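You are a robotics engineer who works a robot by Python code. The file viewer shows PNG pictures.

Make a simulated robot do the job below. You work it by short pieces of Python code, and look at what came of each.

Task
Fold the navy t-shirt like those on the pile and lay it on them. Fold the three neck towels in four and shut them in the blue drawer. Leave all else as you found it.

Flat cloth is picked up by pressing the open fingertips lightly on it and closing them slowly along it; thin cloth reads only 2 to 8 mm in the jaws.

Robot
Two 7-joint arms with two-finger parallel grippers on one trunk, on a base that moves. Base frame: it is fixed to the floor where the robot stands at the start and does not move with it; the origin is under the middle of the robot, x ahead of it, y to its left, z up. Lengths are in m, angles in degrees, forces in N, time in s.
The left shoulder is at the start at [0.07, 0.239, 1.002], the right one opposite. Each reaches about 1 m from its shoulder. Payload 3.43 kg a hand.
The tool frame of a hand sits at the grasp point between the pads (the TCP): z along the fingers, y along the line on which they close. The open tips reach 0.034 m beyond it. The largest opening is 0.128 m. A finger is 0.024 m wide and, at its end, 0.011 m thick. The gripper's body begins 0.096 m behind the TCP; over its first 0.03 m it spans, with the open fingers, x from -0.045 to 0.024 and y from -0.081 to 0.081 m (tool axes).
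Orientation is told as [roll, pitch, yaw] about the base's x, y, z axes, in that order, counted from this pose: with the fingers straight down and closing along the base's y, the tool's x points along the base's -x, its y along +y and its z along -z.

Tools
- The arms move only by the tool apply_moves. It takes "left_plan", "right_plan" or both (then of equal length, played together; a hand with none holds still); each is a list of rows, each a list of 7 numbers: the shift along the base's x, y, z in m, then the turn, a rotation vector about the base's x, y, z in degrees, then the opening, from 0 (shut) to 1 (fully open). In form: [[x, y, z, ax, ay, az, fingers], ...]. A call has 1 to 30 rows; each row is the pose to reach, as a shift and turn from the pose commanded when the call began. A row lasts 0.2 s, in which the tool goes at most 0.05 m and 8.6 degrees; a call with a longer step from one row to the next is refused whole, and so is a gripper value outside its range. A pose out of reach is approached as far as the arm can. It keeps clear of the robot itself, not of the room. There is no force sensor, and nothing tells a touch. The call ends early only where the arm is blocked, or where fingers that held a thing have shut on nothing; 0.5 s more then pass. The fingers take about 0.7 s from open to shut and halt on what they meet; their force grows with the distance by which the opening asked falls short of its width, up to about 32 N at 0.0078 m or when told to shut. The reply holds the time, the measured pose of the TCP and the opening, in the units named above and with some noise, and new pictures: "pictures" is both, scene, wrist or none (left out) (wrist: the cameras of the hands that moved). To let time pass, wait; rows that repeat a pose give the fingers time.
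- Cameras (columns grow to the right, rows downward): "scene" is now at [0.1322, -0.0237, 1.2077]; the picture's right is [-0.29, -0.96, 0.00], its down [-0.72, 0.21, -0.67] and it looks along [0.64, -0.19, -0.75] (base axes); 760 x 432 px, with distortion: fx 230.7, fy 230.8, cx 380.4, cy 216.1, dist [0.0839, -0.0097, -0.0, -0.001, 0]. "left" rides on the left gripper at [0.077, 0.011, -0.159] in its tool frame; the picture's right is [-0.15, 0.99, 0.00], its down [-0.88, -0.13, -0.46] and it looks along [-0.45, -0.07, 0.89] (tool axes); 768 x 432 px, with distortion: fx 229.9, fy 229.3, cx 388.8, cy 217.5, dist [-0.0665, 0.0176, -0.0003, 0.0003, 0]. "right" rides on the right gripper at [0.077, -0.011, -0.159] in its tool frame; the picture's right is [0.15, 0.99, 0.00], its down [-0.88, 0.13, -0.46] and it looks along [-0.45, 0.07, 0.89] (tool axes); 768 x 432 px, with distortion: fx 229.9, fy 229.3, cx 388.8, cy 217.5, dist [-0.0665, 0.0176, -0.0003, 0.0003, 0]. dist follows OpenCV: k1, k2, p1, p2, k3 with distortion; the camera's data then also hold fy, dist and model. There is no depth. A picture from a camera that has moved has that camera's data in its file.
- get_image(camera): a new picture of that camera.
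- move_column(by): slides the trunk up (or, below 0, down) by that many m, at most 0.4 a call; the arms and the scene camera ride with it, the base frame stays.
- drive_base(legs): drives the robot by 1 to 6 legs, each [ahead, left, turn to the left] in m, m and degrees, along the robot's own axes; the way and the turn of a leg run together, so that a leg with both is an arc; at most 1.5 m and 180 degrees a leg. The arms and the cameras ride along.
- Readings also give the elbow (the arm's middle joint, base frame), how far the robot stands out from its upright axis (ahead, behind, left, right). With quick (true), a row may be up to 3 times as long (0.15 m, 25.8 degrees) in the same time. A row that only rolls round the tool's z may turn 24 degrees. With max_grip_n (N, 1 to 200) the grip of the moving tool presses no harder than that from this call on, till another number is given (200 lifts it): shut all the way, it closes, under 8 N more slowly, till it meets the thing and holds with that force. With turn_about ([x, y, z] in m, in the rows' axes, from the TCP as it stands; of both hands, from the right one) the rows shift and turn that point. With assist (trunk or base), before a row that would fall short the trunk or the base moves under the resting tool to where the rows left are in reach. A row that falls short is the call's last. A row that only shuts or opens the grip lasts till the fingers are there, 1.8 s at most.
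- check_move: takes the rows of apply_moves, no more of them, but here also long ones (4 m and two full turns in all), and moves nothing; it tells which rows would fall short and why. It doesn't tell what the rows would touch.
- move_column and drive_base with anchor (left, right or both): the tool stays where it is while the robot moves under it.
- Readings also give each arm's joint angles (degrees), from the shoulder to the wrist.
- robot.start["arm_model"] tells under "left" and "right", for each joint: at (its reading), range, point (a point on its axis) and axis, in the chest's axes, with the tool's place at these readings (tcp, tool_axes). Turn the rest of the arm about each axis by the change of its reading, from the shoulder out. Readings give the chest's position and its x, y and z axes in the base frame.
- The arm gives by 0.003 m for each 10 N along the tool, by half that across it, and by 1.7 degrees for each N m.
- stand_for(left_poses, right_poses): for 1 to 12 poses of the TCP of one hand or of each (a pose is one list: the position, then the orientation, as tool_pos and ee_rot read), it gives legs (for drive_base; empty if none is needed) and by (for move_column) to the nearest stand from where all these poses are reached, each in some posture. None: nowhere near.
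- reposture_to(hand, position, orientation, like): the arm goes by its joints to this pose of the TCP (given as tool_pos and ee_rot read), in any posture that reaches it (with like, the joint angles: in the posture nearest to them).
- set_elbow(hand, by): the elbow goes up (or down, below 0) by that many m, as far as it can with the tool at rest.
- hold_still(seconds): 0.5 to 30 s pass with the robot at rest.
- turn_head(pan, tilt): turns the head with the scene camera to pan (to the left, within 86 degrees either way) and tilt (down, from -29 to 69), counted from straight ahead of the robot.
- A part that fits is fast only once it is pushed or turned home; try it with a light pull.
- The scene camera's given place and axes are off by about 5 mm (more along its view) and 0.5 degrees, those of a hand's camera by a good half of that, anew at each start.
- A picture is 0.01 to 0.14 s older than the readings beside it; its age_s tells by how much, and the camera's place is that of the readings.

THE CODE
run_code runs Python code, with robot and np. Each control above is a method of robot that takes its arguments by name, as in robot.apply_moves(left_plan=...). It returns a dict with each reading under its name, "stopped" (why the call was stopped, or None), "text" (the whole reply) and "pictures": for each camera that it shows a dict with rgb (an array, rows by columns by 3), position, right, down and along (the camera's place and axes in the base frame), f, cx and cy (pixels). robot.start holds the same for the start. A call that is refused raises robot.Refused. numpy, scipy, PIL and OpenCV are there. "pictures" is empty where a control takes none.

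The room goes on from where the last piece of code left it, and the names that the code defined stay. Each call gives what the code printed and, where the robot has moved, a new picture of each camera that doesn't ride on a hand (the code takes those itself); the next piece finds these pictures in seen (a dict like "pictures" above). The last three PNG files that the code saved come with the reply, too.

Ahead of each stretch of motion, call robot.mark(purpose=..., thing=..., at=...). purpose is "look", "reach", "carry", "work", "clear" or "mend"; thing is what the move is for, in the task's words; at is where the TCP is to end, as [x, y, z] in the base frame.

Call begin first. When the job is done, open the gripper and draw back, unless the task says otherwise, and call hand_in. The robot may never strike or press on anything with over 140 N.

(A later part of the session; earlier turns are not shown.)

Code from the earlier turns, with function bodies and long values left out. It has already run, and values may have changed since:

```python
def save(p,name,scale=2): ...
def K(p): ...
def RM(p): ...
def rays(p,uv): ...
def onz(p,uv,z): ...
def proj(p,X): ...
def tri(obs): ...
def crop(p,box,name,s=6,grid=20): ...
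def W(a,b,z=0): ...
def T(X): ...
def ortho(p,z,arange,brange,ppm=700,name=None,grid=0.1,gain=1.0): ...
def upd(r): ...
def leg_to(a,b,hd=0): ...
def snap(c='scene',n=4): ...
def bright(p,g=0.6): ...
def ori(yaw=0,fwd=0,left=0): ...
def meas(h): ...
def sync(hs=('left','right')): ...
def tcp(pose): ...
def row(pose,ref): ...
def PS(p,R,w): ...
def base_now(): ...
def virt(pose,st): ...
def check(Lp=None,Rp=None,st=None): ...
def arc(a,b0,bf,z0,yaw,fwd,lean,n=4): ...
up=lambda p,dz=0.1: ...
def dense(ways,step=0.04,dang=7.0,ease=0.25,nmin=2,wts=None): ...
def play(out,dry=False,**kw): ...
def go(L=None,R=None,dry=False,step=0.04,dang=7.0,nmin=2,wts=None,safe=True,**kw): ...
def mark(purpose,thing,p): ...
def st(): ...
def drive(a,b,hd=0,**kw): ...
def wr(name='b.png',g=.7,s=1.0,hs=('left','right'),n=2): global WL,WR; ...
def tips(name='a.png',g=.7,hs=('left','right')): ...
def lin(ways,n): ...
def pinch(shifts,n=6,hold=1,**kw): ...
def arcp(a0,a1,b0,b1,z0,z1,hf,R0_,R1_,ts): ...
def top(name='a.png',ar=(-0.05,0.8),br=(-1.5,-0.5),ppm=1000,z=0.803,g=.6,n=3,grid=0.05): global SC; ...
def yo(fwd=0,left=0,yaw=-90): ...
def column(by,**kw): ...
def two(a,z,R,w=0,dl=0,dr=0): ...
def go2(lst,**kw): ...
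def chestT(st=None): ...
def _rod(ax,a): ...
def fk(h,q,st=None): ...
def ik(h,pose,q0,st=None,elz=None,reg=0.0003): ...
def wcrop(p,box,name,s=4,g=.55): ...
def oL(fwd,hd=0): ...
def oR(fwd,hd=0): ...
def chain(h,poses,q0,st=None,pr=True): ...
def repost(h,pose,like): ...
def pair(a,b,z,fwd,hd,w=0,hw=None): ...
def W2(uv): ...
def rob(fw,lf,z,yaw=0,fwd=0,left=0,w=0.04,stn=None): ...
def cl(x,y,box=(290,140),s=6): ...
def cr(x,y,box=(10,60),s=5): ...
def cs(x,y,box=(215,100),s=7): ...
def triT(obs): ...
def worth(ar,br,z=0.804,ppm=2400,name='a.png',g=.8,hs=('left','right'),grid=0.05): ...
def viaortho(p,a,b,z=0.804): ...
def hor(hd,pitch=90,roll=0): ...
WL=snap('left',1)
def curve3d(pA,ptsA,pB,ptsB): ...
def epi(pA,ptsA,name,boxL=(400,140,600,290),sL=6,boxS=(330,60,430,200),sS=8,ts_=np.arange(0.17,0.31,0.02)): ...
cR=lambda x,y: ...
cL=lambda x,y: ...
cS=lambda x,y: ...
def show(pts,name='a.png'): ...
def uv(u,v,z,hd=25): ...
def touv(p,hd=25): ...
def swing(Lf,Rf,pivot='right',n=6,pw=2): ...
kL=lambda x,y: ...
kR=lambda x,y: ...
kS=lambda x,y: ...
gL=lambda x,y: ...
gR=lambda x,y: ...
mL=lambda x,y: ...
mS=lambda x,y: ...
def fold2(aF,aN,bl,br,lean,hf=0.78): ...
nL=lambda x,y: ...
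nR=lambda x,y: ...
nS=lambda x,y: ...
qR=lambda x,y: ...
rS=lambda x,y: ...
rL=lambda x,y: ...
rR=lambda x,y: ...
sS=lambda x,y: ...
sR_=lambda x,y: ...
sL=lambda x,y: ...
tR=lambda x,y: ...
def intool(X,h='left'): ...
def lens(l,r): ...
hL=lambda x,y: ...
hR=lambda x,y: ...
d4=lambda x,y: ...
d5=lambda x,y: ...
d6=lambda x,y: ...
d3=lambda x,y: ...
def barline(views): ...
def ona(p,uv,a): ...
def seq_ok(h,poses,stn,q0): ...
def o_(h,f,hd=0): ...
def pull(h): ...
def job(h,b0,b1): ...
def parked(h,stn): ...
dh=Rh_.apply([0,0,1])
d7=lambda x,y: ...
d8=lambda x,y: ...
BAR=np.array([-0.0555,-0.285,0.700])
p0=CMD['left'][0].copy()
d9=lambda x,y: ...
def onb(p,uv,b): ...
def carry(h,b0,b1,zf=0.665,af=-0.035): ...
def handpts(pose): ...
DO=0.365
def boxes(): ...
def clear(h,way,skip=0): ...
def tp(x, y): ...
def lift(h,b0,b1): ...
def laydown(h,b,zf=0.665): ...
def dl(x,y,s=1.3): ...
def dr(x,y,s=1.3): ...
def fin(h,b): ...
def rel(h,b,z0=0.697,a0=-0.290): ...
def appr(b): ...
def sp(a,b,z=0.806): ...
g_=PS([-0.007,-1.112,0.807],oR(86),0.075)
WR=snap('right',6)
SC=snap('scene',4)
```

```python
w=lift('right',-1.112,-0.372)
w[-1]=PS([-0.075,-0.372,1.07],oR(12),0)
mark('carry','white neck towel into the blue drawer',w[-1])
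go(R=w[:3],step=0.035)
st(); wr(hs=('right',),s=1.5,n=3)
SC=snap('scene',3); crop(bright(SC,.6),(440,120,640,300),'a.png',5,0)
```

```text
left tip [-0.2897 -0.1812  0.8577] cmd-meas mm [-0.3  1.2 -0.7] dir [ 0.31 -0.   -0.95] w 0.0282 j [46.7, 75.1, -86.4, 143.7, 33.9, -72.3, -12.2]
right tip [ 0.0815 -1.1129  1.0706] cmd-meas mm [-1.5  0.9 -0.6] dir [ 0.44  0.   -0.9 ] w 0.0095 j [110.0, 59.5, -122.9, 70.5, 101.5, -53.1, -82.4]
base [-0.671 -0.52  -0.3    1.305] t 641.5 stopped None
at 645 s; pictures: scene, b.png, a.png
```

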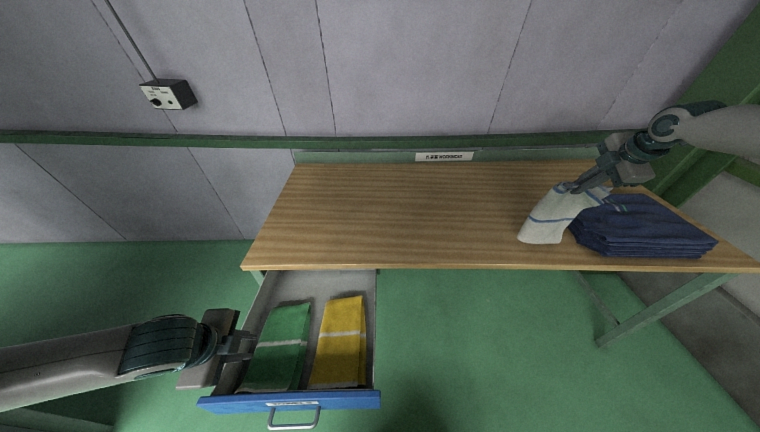

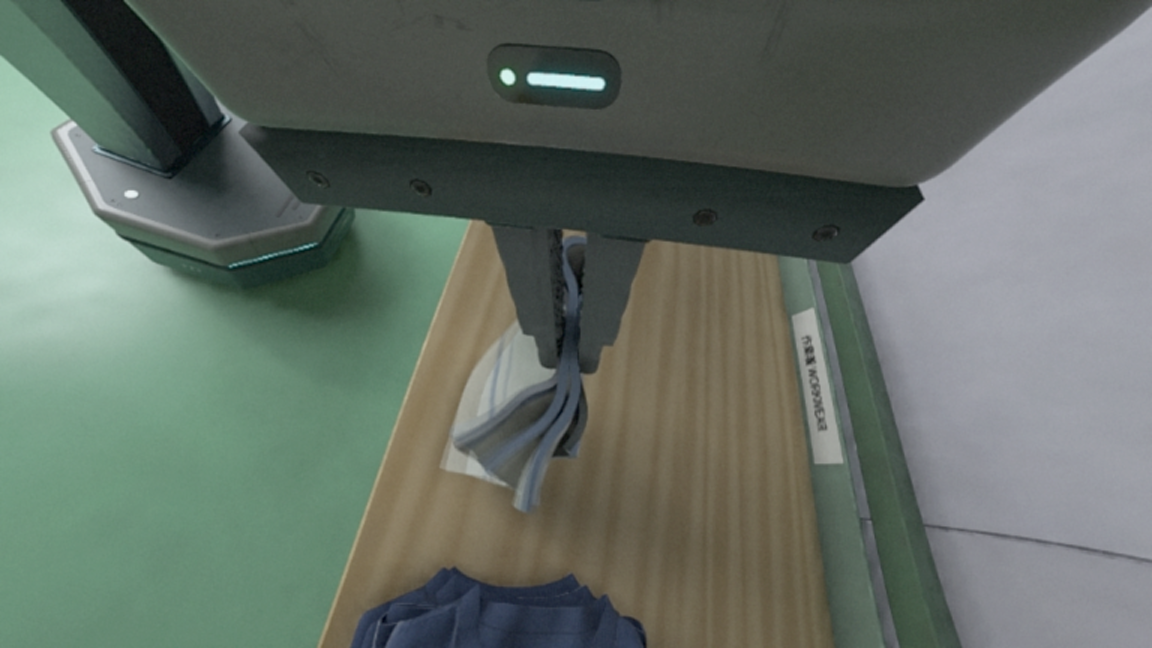

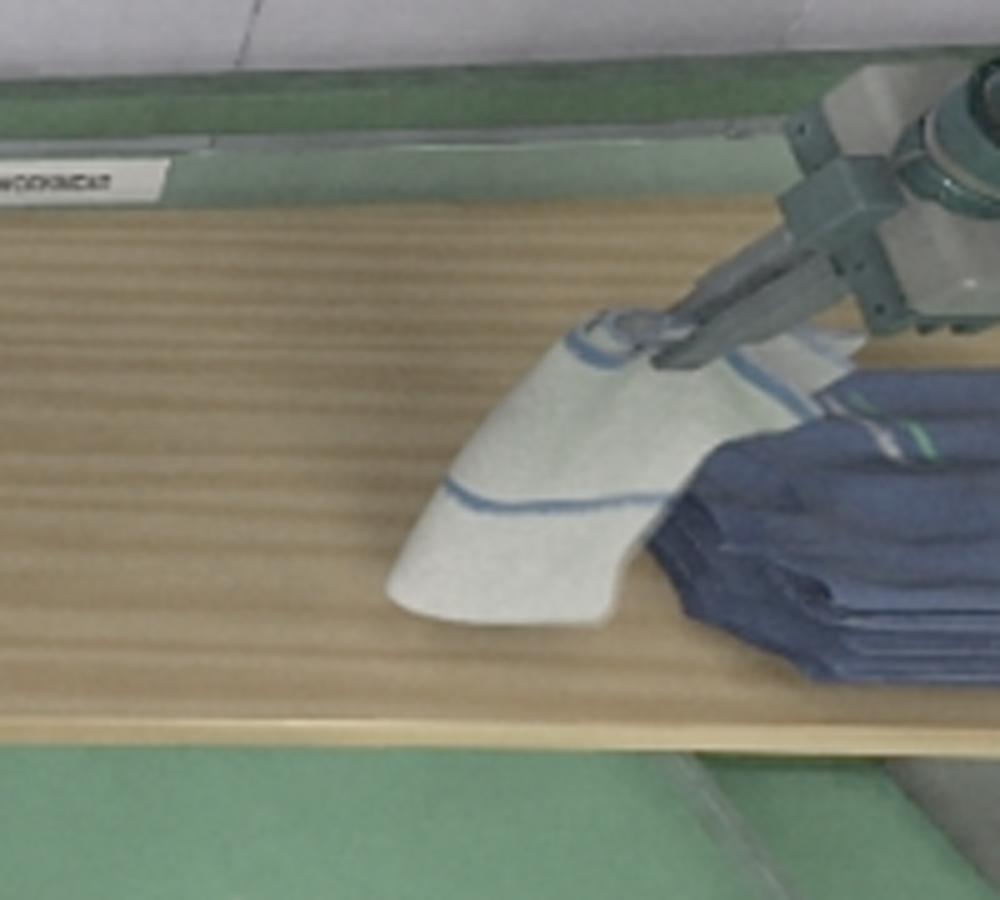

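```python
w=[PS([0.05,-1.04,1.10],oR(18),0),PS([-0.04,-0.70,1.10],oR(14),0),PS([-0.085,-0.42,1.07],oR(12),0),PS([-0.09,-0.372,1.03],oR(12),0)]
mark('carry','white neck towel into the blue drawer',w[-1])
go(R=w,step=0.035)
st(); wr(s=1.3,n=3,g=.6)
SC=snap('scene',3); crop(bright(SC,.6),(220,180,420,410),'a.png',4,0)
```

```text
left tip [-0.2894 -0.1795  0.8569] cmd-meas mm [-0.6 -0.5  0.1] dir [ 0.31 -0.   -0.95] w 0.0282 j [46.7, 74.9, -86.4, 143.8, 33.7, -72.6, -12.1]
right tip [-0.0891 -0.3729  1.0293] cmd-meas mm [-0.9  0.9  0.7] dir [ 0.21  0.   -0.98] w 0.0095 j [107.1, -6.1, -112.8, 88.6, 96.0, -66.6, 2.4]
base [-0.671 -0.52  -0.3    1.306] t 650.7 stopped None
at 651 s; pictures: scene, b.png, a.png
```

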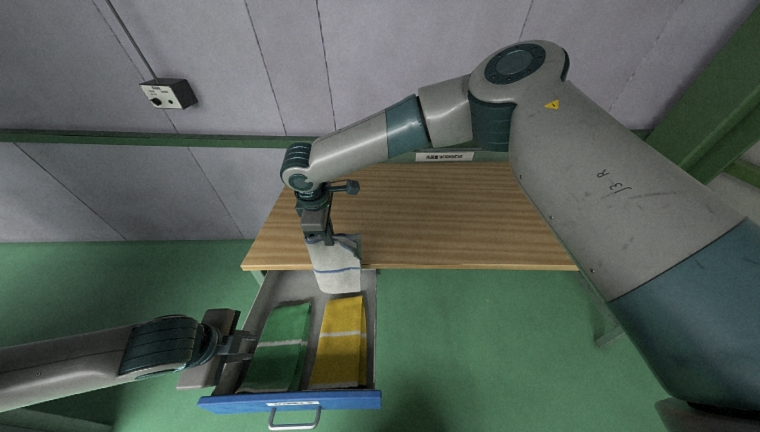

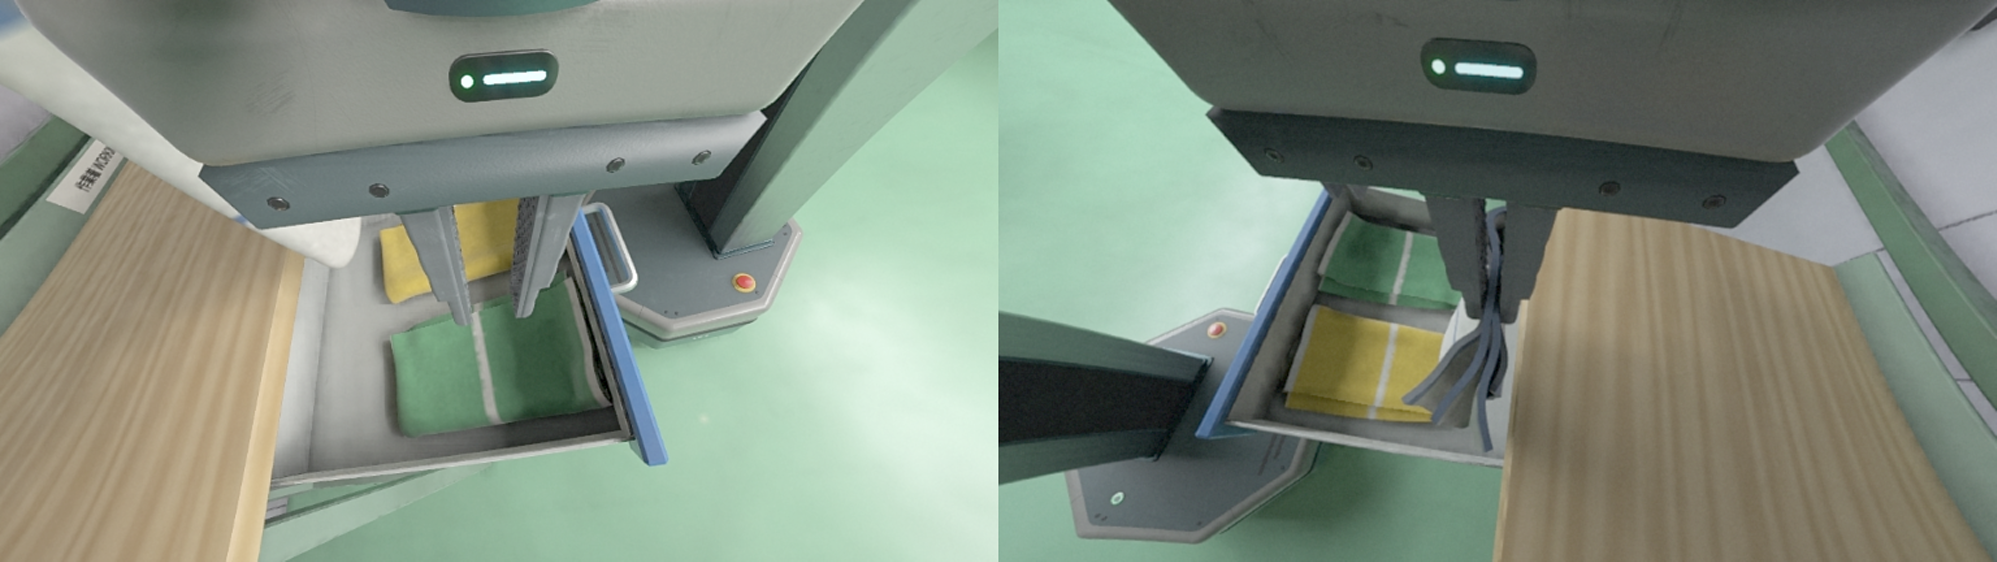

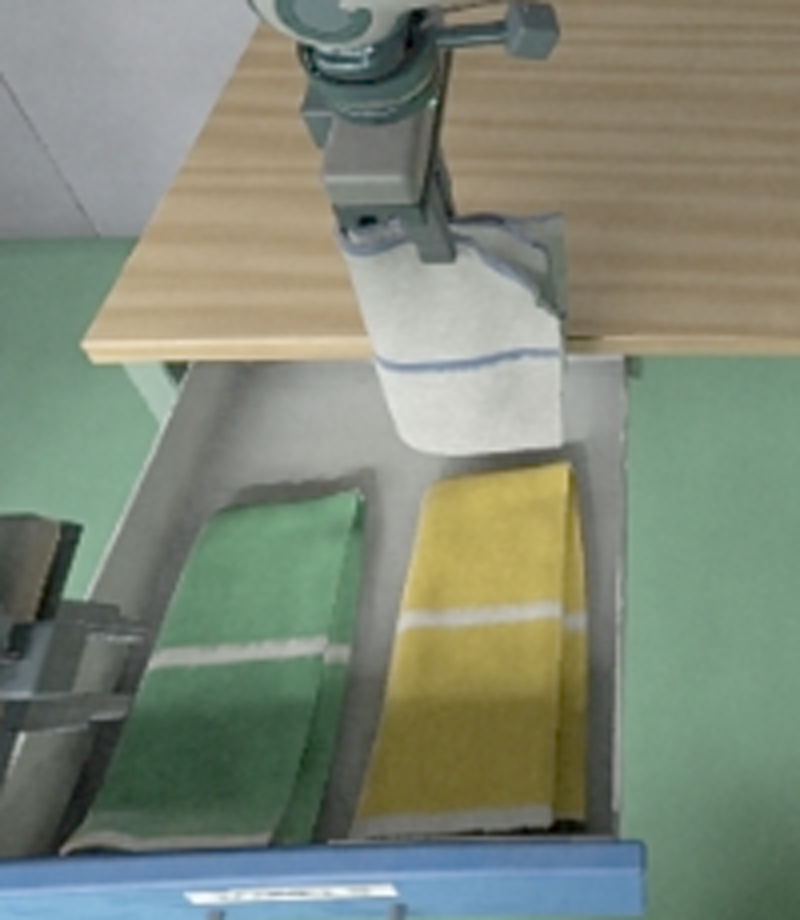

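```python
wr(s=1.3,n=3,g=.6); SC=snap('scene',3); crop(bright(SC,.6),(220,180,420,410),'a.png',4,0)
c4=lambda x,y: cs(x,y,(220,180),4)
print(triT([(SC,c4(420,450)),(WL,dl(347,262))]))
print('yellow far left',triT([(SC,c4(428,487)),(WL,dl(393,300))]))
print('yellow far right',triT([(SC,c4(568,463)),(WL,dl(379,228))]))
print([T(onz(SC,c4(*q),0.775)[0]).round(3) for q in((410,440),(480,455),(562,445))])
```

```text
(array([-0.0932, -0.3236,  0.7726]), [-0.6, -2.7, -5.8, 1.2])
yellow far left (array([-0.0762, -0.3129,  0.6588]), [-0.0, -0.3, -0.5, 0.1])
yellow far right (array([-0.064 , -0.4494,  0.6823]), [-0.1, -0.8, -1.3, 0.2])
[array([-0.095, -0.318,  0.775]), array([-0.111, -0.381,  0.775]), array([-0.102, -0.451,  0.775])]
at 651 s; pictures: b.png, a.png
```

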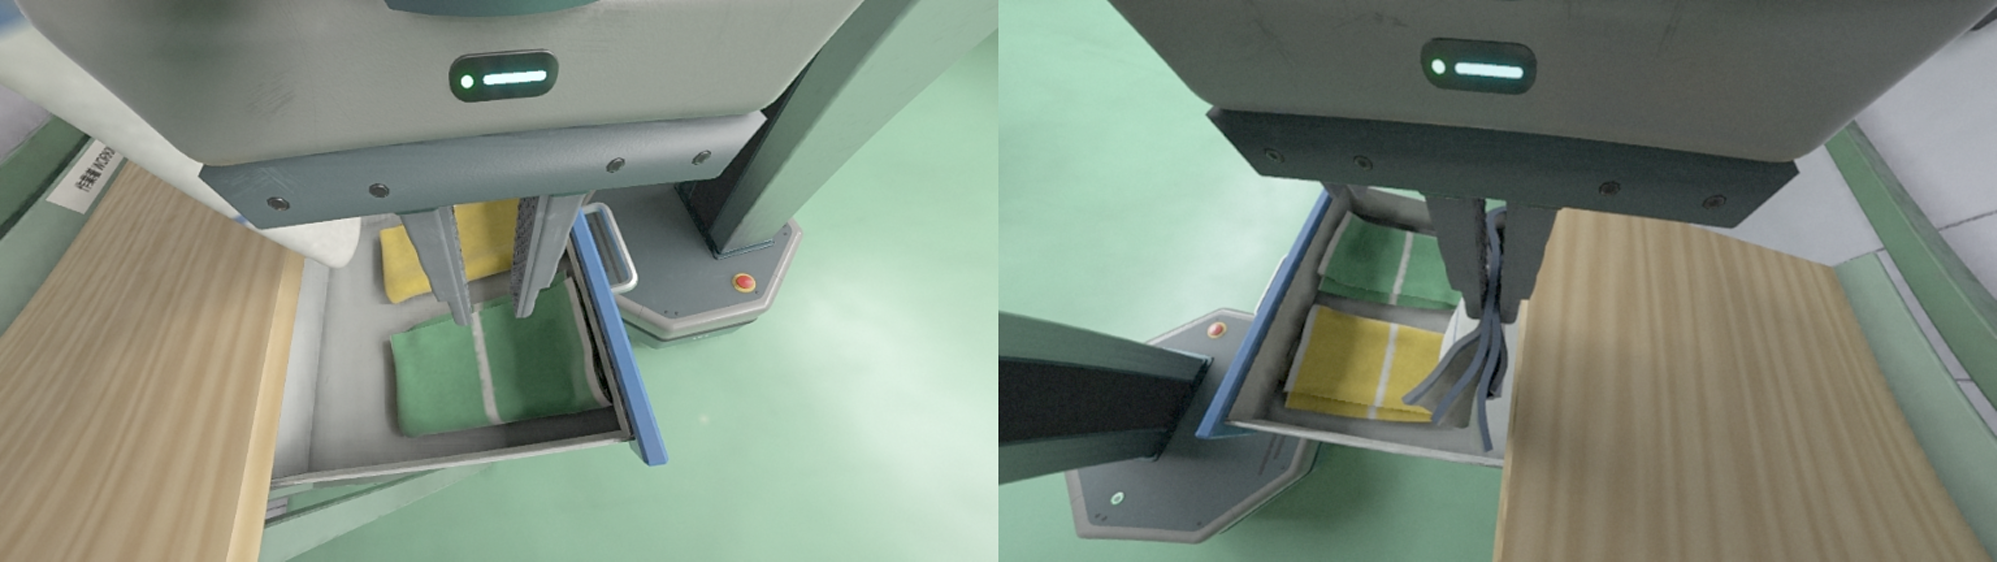

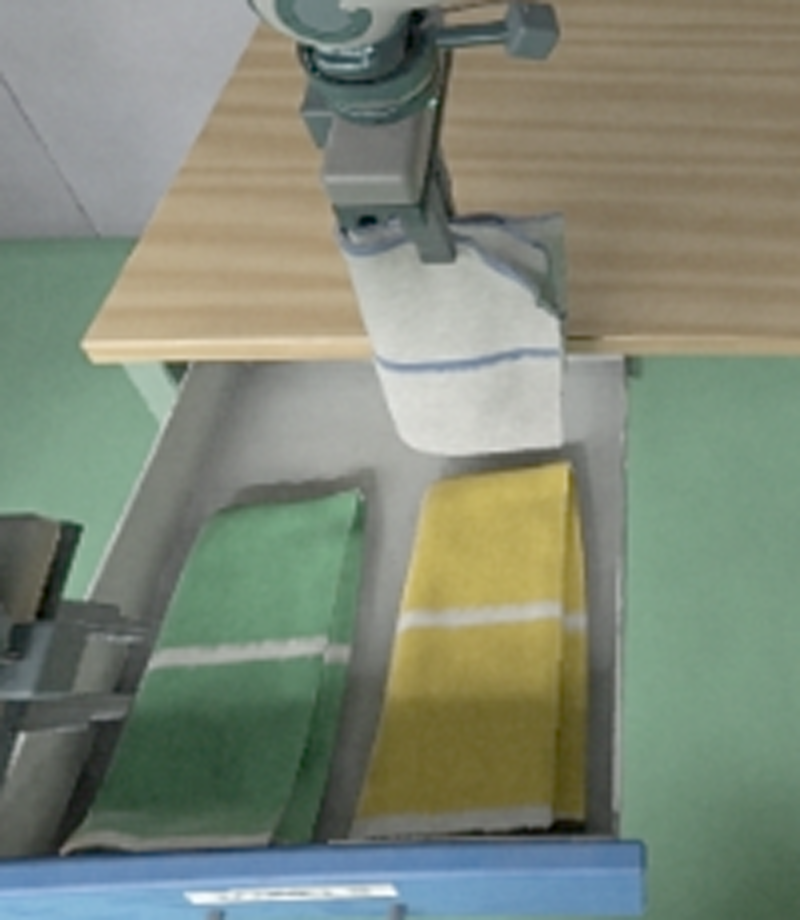

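```python
b=-0.367
w=[PS([-0.070,b,0.995],oR(12),0),PS([-0.066,b,0.96],oR(12),0),PS([-0.074,b,0.935],oR(13),0),PS([-0.18,b,0.84],oR(20),0)]
mark('carry','white neck towel onto the yellow one in the blue drawer',w[-1])
go(R=w,step=0.025)
st(); wr(s=1.3,n=3,g=.6)
```

```text
left tip [-0.2896 -0.1795  0.8567] cmd-meas mm [-0.4 -0.5  0.3] dir [ 0.31 -0.01 -0.95] w 0.0282 j [46.6, 74.9, -86.2, 143.8, 33.9, -72.7, -12.2]
right tip [-0.1791 -0.3678  0.8401] cmd-meas mm [-0.9  0.8 -0.1] dir [ 0.34  0.   -0.94] w 0.0095 j [86.2, -11.0, -120.3, 98.5, 61.3, -70.3, 30.9]
base [-0.671 -0.52  -0.3    1.305] t 654.0 stopped None
at 656 s; pictures: scene, b.png
```

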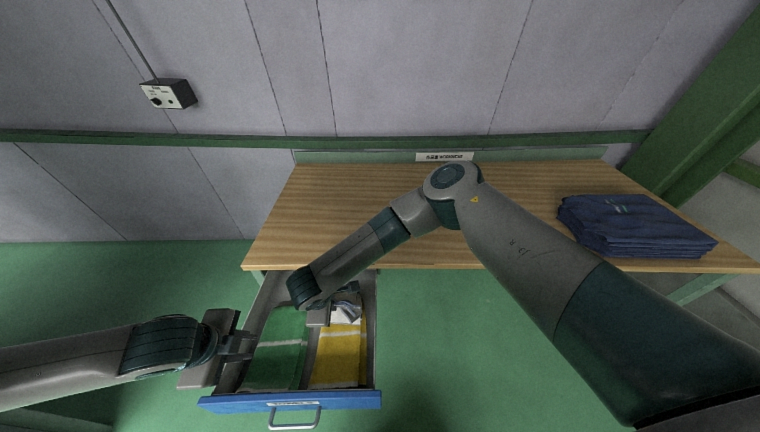

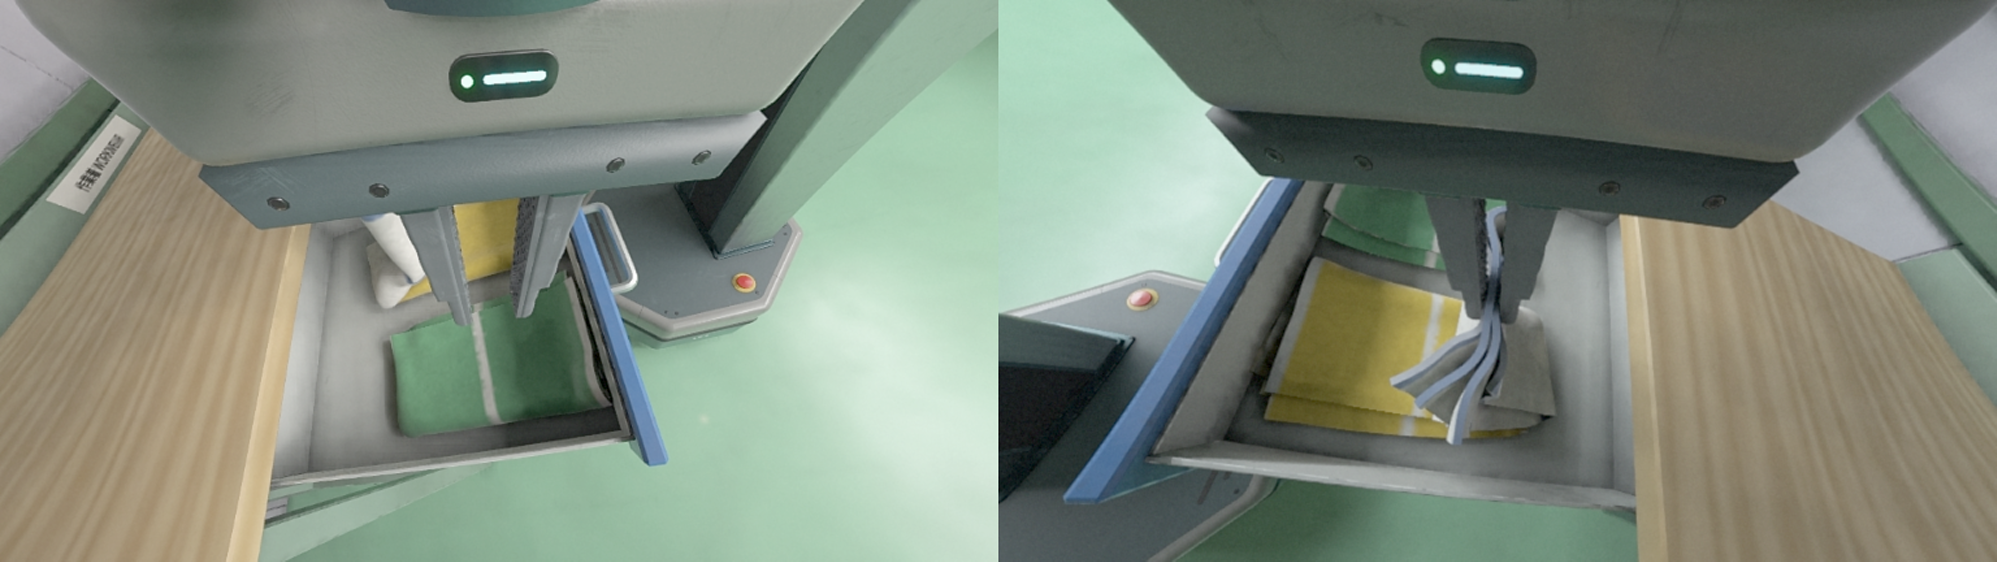

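```python
w=[PS([-0.25,b,0.772],oR(21),0),PS([-0.296,b,0.718],oR(20),0)]
print(clear('right',w))
mark('carry','white neck towel onto the yellow one in the blue drawer',w[-1])
go(R=w,step=0.025)
st(); wr(s=1.3,n=3,g=.55); wcrop(WR,(280,140,620,380),'a.png',4,.5);
```

```text
{'panel': (0.02, 8, 9), 'wallL': (0.248, 8, 9), 'wallR': (0.108, 8, 9), 'floor': (0.049, 8, 9), 'table': (0.182, 0, 9), 'handle': (0.073, 8, 9)}
left tip [-0.2895 -0.1795  0.8568] cmd-meas mm [-0.5 -0.5  0.2] dir [ 0.31 -0.   -0.95] w 0.0282 j [46.7, 74.9, -86.1, 143.8, 34.0, -72.7, -12.2]
right tip [-0.2952 -0.3681  0.7177] cmd-meas mm [-0.8  1.1  0.3] dir [ 0.35 -0.   -0.94] w 0.0095 j [61.3, -11.3, -120.9, 97.8, 39.8, -83.8, 35.7]
base [-0.671 -0.52  -0.3    1.305] t 657.5 stopped None
at 658 s; pictures: scene, b.png, a.png
```

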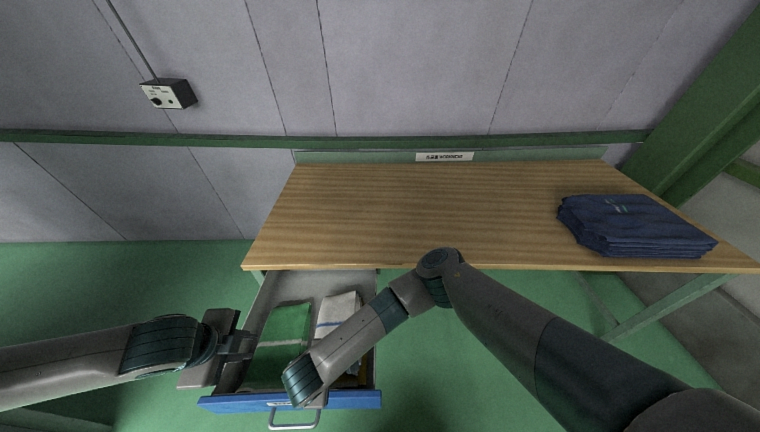

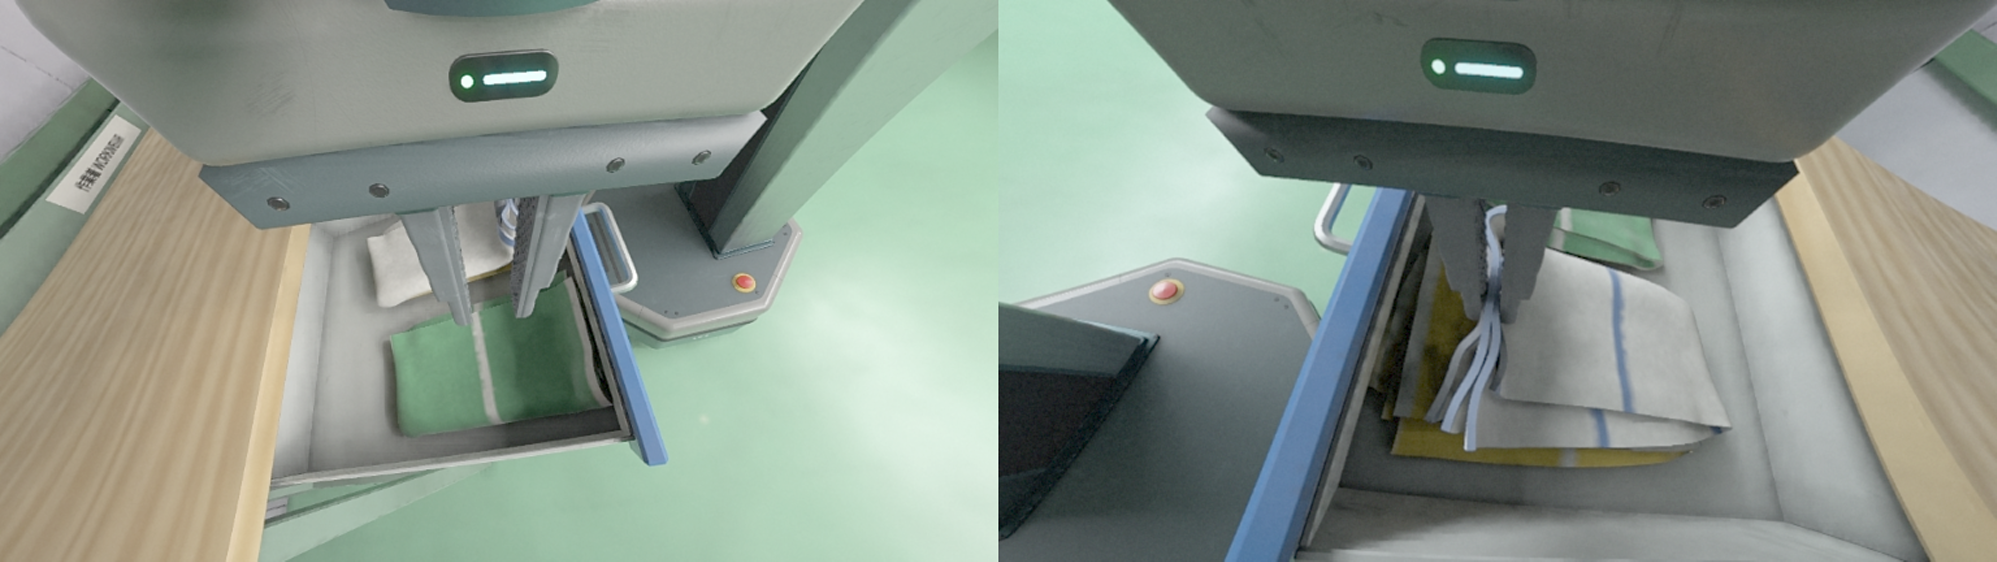

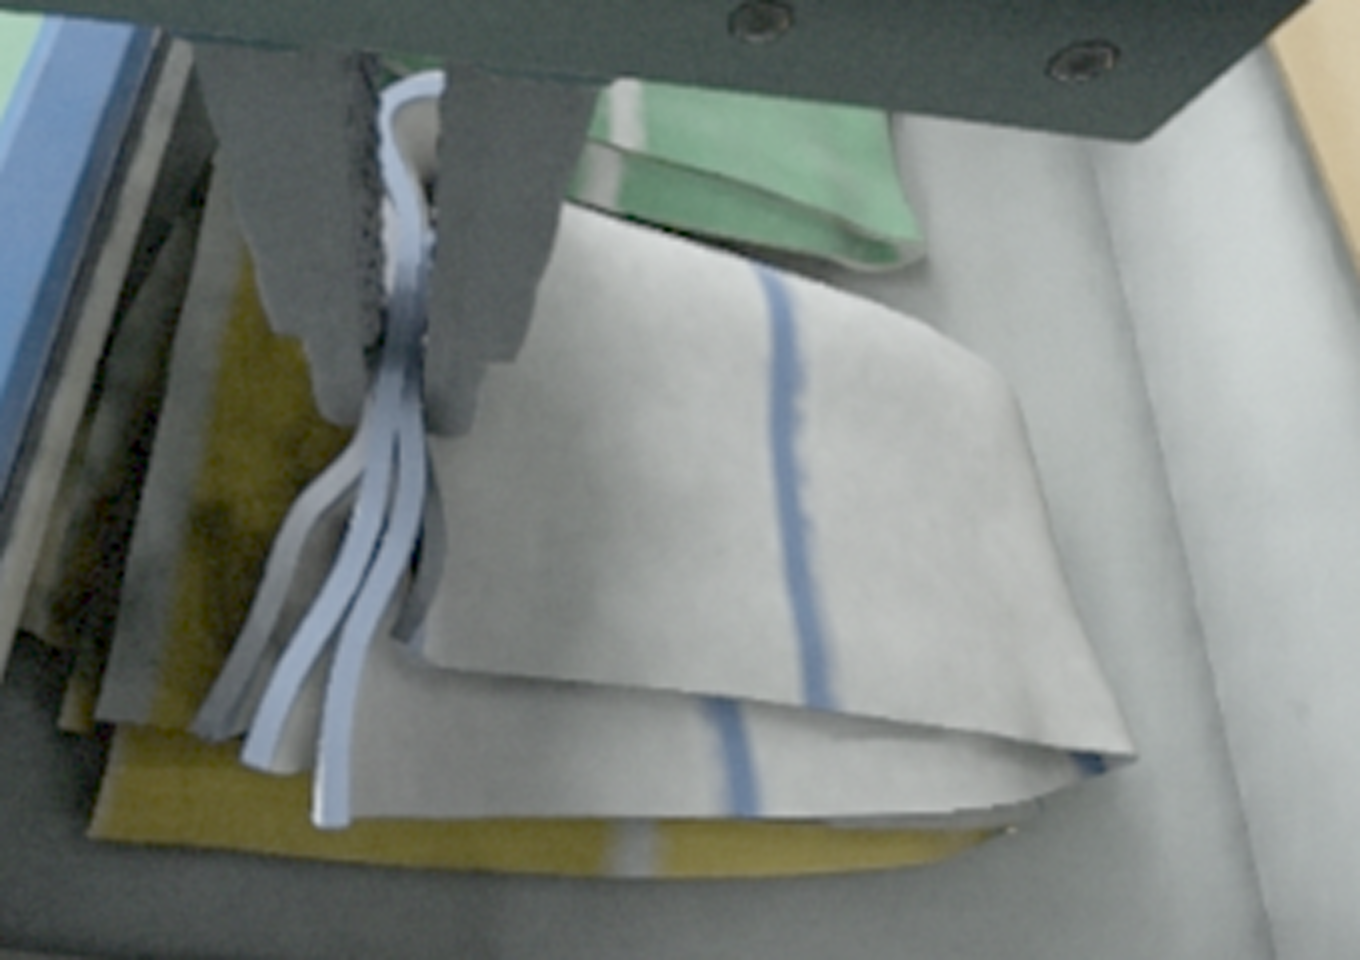

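```python
a0,z0=-0.296,0.718
w=[PS([a0-0.003,b,z0+0.002],oR(17),0.026),PS([a0-0.010,b,z0+0.014],oR(12),0.028),PS([a0-0.014,b,z0+0.04],oR(10),0.028),PS([a0-0.005,b-0.005,z0+0.09],oR(14),0.03),PS([a0+0.01,b-0.03,z0+0.15],oR(20),0.032)]
print(clear('right',w))
mark('clear','white neck towel in the blue drawer',w[-1])
go(R=w[:1],nmin=3)
go(R=w[1:],step=0.022)
st(); wr(s=1.3,n=3,g=.55); wcrop(WR,(260,140,560,380),'a.png',4,.5);
```

```text
{'panel': (0.011, 0, 10), 'wallL': (0.249, 0, 10), 'wallR': (0.108, 3, 10), 'floor': (0.047, 0, 10), 'table': (0.261, 1, 10), 'handle': (0.059, 1, 10)}
left tip [-0.2896 -0.1796  0.8568] cmd-meas mm [-0.4 -0.4  0.2] dir [ 0.31 -0.01 -0.95] w 0.0282 j [46.6, 74.9, -86.2, 143.7, 33.9, -72.6, -12.2]
right tip [-0.2852 -0.3978  0.8676] cmd-meas mm [-0.8  0.8  0.4] dir [ 0.34  0.   -0.94] w 0.0316 j [74.4, -6.9, -109.5, 116.9, 52.3, -94.3, 38.3]
base [-0.671 -0.52  -0.3    1.305] t 660.9 stopped None
at 661 s; pictures: scene, b.png, a.png
```

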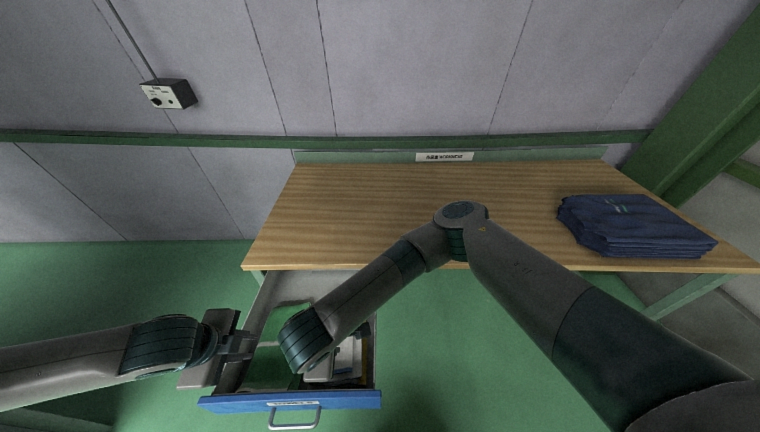

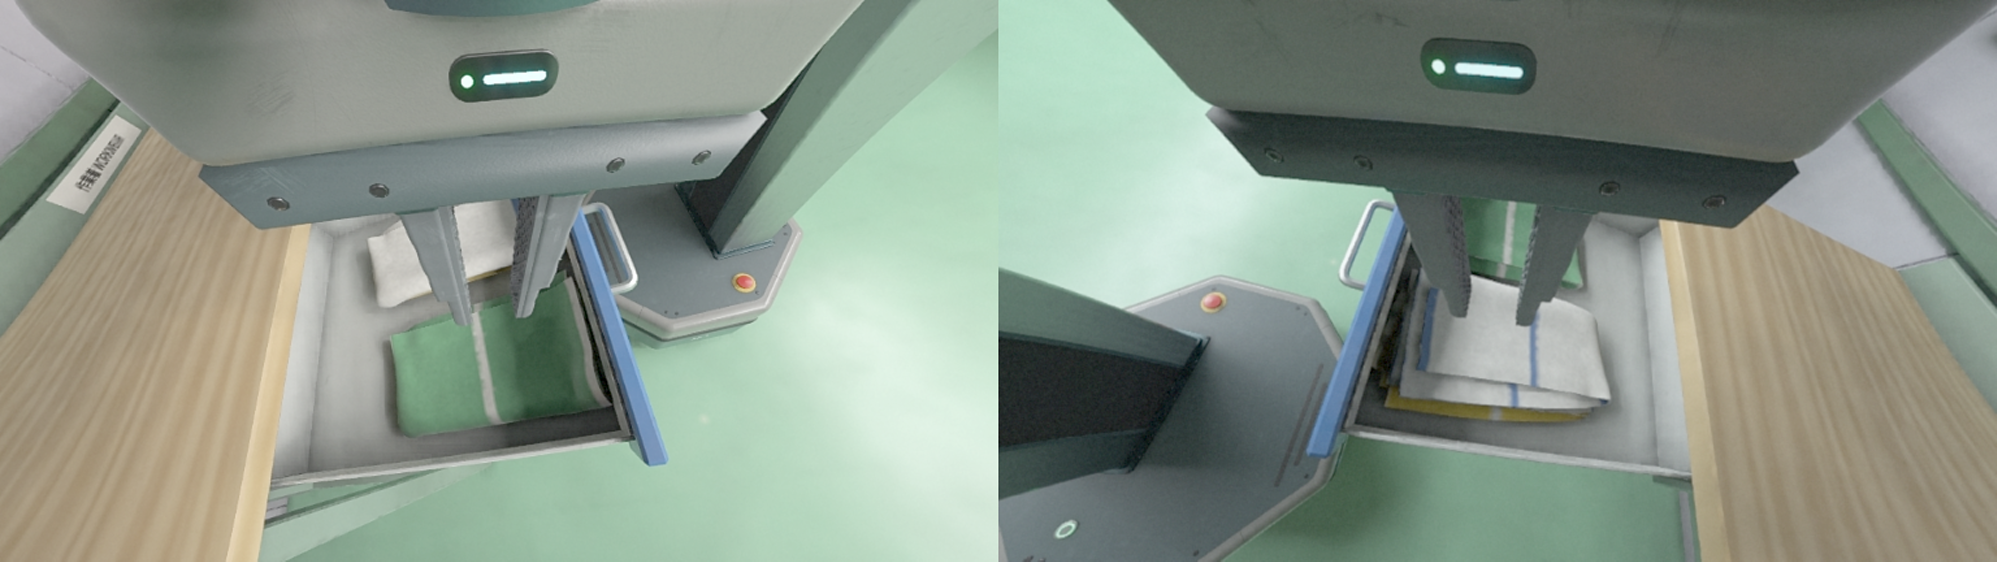

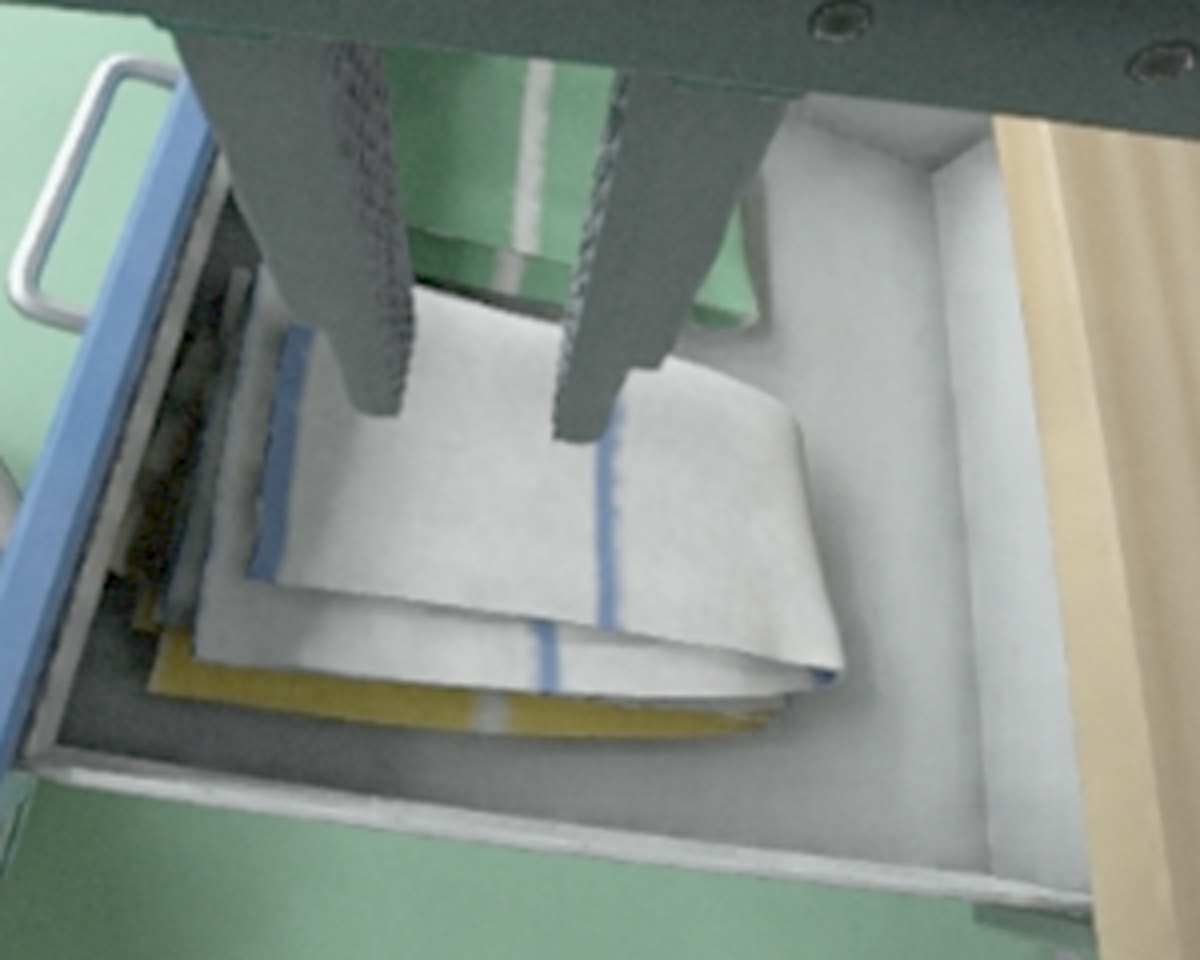

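```python
print('white far right corner',triT([(WL,dl(368,238)),(WR,dr(1609,398))]))
print('white far left corner',triT([(WL,dl(379,303)),(WR,dr(1594,316))]))
print(BAR,DO,p0,dh)
pg=np.array([-0.4025,-0.285,0.692])
cands={
 'A':[PS([-0.33,-0.17,0.825],oL(32),0.03),PS([-0.39,-0.18,0.80],oL(50),0.03),PS([-0.44,-0.22,0.765],oL(62),0.03),PS(pg-0.05*dh,oL(65),0.032)],
 'B':[PS([-0.31,-0.15,0.83],oL(35),0.03),PS([-0.38,-0.15,0.80],oL(55),0.03),PS([-0.44,-0.20,0.765],oL(65),0.03),PS(pg-0.05*dh,oL(65),0.032)]}
wr_=[PS([-0.25,-0.50,0.90],oR(24),0.04),PS([-0.21,-0.68,0.93],oR(32),0.05),PS([-0.19,-0.82,0.95],oR(38),0.06),PS([-0.18,-0.92,0.96],oR(40),0.06)]
for k,w in cands.items():
    print(k,clear('left',w)); go(L=w,R=wr_,dry=True)
```

```text
white far right corner (array([-0.0539, -0.4172,  0.7045]), [0.8, 0.1, 1.1, 0.1])
white far left corner (array([-0.0682, -0.2985,  0.6901]), [1.4, 0.0, 1.4, 0.0])
[-0.0555 -0.285   0.7   ] 0.365 [-0.0383 -0.285   0.692 ] [ 0.9063  0.     -0.4226]
A {'panel': (0.018, 6, 17), 'wallL': (0.087, 5, 17), 'wallR': (0.203, 16, 17), 'floor': (0.096, 16, 17), 'table': (0.278, 0, 17), 'handle': (0.026, 16, 17)}
14 rows: left hand would fall short: row 1, 2, 3, 4, 5, 6, 7, 8, 9, 10, 11, 12, 13 (row 1: joint 4 at its end (1 is at the shoulder); short by 0.006 m and 1.0 degrees; another posture of the arm reaches the last pose; with assist the robot looks for a place from which the rows are in reach)
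right hand would fall short: row 7, 8, 9, 10, 11, 12, 13, 14 (row 7: joint 4 at its end (1 is at the shoulder); short by 0.011 m and 1.0 degrees; another posture of the arm reaches the last pose; with assist the robot looks for a place from which the rows are in reach)
B {'panel': (0.01, 8, 19), 'wallL': (0.063, 7, 19), 'wallR': (0.203, 18, 19), 'floor': (0.096, 18, 19), 'table': (0.273, 0, 19), 'handle': (0.026, 18, 19)}
14 rows: right hand would fall short: row 7, 8, 9, 10, 11, 12, 13, 14 (row 7: joint 4 at its end (1 is at the shoulder); short by 0.011 m and 1.0 degrees; another posture of the arm reaches the last pose; with assist the robot looks for a place from which the rows are in reach)
at 661 s; pictures: scene
```

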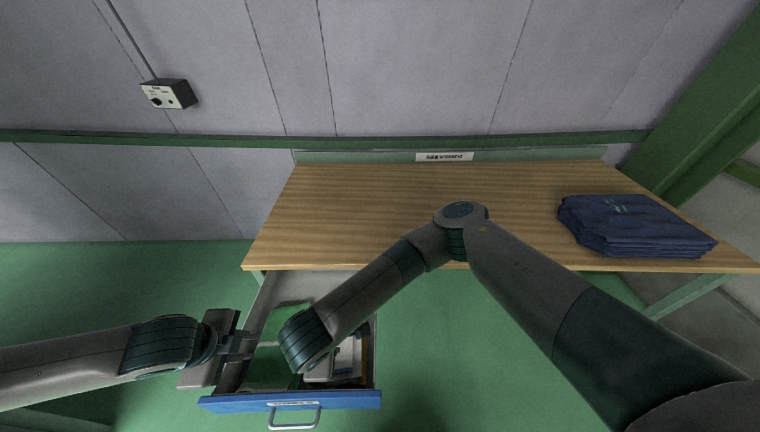

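```python
cands={
 'C':[PS([-0.31,-0.13,0.845],oL(35),0.03),PS([-0.385,-0.11,0.825],oL(55),0.03),PS([-0.45,-0.17,0.78],oL(65),0.03),PS(pg-0.05*dh,oL(65),0.032)],
 'D':[PS([-0.31,-0.14,0.84],oL(38),0.03),PS([-0.385,-0.13,0.818],oL(60),0.03),PS([-0.45,-0.18,0.778],oL(68),0.03),PS(pg-0.05*dh,oL(65),0.032)]}
wr_=[PS([-0.24,-0.50,0.885],oR(26),0.04),PS([-0.19,-0.66,0.89],oR(36),0.05),PS([-0.16,-0.80,0.895],oR(44),0.06),PS([-0.15,-0.90,0.90],oR(48),0.06)]
for k,w in cands.items():
    print(k,clear('left',w)); go(L=w,R=wr_,dry=True)
print(clear('right',wr_))
```

```text
C {'panel': (0.035, 8, 22), 'wallL': (0.057, 8, 22), 'wallR': (0.203, 21, 22), 'floor': (0.096, 21, 22), 'table': (0.274, 0, 22), 'handle': (0.026, 21, 22)}
14 rows: left hand would fall short: row 2 (row 2: joint 4 at its end (1 is at the shoulder); short by 0.016 m and 5.0 degrees; another posture of the arm reaches the last pose; with assist the robot looks for a place from which the rows are in reach)
D {'panel': (0.027, 9, 22), 'wallL': (0.058, 8, 22), 'wallR': (0.203, 21, 22), 'floor': (0.096, 21, 22), 'table': (0.274, 0, 22), 'handle': (0.026, 21, 22)}
14 rows: left hand would fall short: row 2, 3, 4, 5, 6, 7, 8, 9, 10 (row 2: joint 4 at its end (1 is at the shoulder); short by 0.022 m and 8.0 degrees; another posture of the arm reaches the last pose; with assist the robot looks for a place from which the rows are in reach)
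{'panel': (0.104, 0, 27), 'wallL': (0.328, 0, 27), 'wallR': (0.11, 3, 27), 'floor': (0.196, 0, 27), 'table': (0.178, 25, 27), 'handle': (0.179, 0, 27)}
at 661 s; pictures: scene
```

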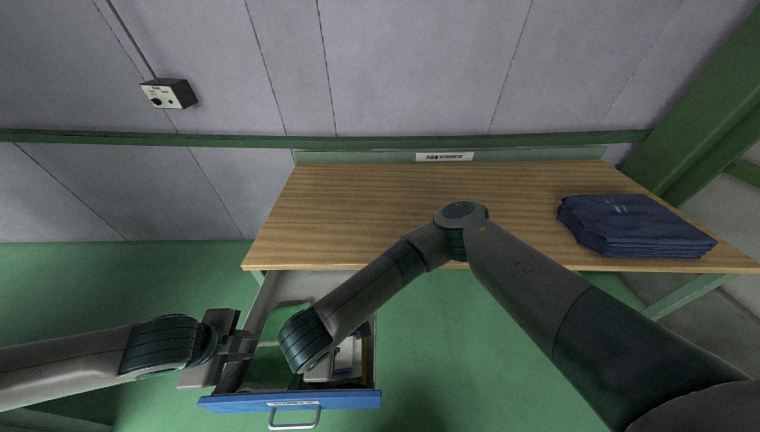

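```python
cands={
 'E':[PS([-0.30,-0.12,0.835],oL(28),0.03),PS([-0.38,-0.10,0.818],oL(50),0.03),PS([-0.45,-0.16,0.78],oL(63),0.03),PS(pg-0.05*dh,oL(65),0.032)],
 'F':[PS([-0.305,-0.125,0.83],oL(30),0.03),PS([-0.385,-0.12,0.812],oL(50),0.03),PS([-0.45,-0.18,0.772],oL(63),0.03),PS(pg-0.05*dh,oL(65),0.032)]}
for k,w in cands.items():
    print(k,clear('left',w)); go(L=w,R=wr_,dry=True)
```

```text
E {'panel': (0.028, 8, 22), 'wallL': (0.046, 7, 22), 'wallR': (0.203, 21, 22), 'floor': (0.096, 21, 22), 'table': (0.273, 0, 22), 'handle': (0.026, 21, 22)}
15 rows: every row is in reach
F {'panel': (0.025, 7, 21), 'wallL': (0.049, 6, 21), 'wallR': (0.203, 20, 21), 'floor': (0.096, 20, 21), 'table': (0.273, 0, 21), 'handle': (0.026, 20, 21)}
14 rows: every row is in reach
at 661 s; pictures: scene
```

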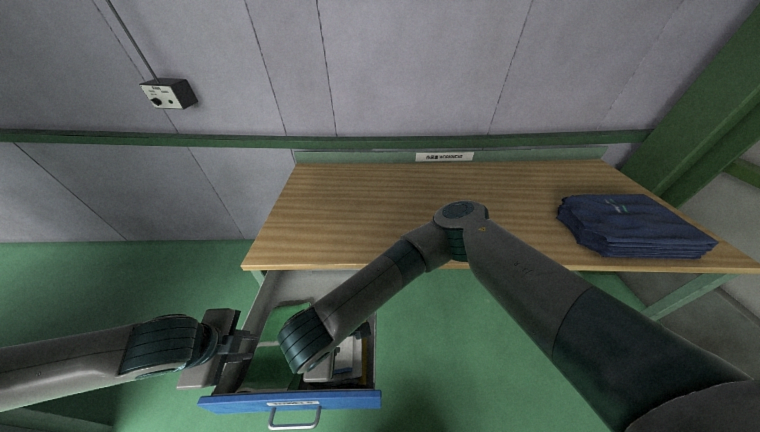

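```python
w=cands['F']
mark('reach','handle of the blue drawer',w[-1])
go(L=w,R=wr_,step=0.035)
st(); wr(hs=('left',),s=2,n=3)
SC=snap('scene',5); crop(bright(SC,.55),(190,260,410,432),'a.png',6,0)
```

```text
left tip [-0.4465 -0.285   0.713 ] cmd-meas mm [-1.3  0.   0.1] dir [ 0.9   0.   -0.43] w 0.0313 j [-0.2, 46.0, -104.3, 112.5, -72.5, -93.1, 26.1]
right tip [-0.1494 -0.9002  0.8998] cmd-meas mm [-0.6  0.2  0.2] dir [ 0.74  0.   -0.67] w 0.0597 j [76.7, 73.9, -122.3, 134.6, -2.7, -58.3, 9.7]
base [-0.671 -0.52  -0.3    1.305] t 665.3 stopped None
at 665 s; pictures: scene, b.png, a.png
```

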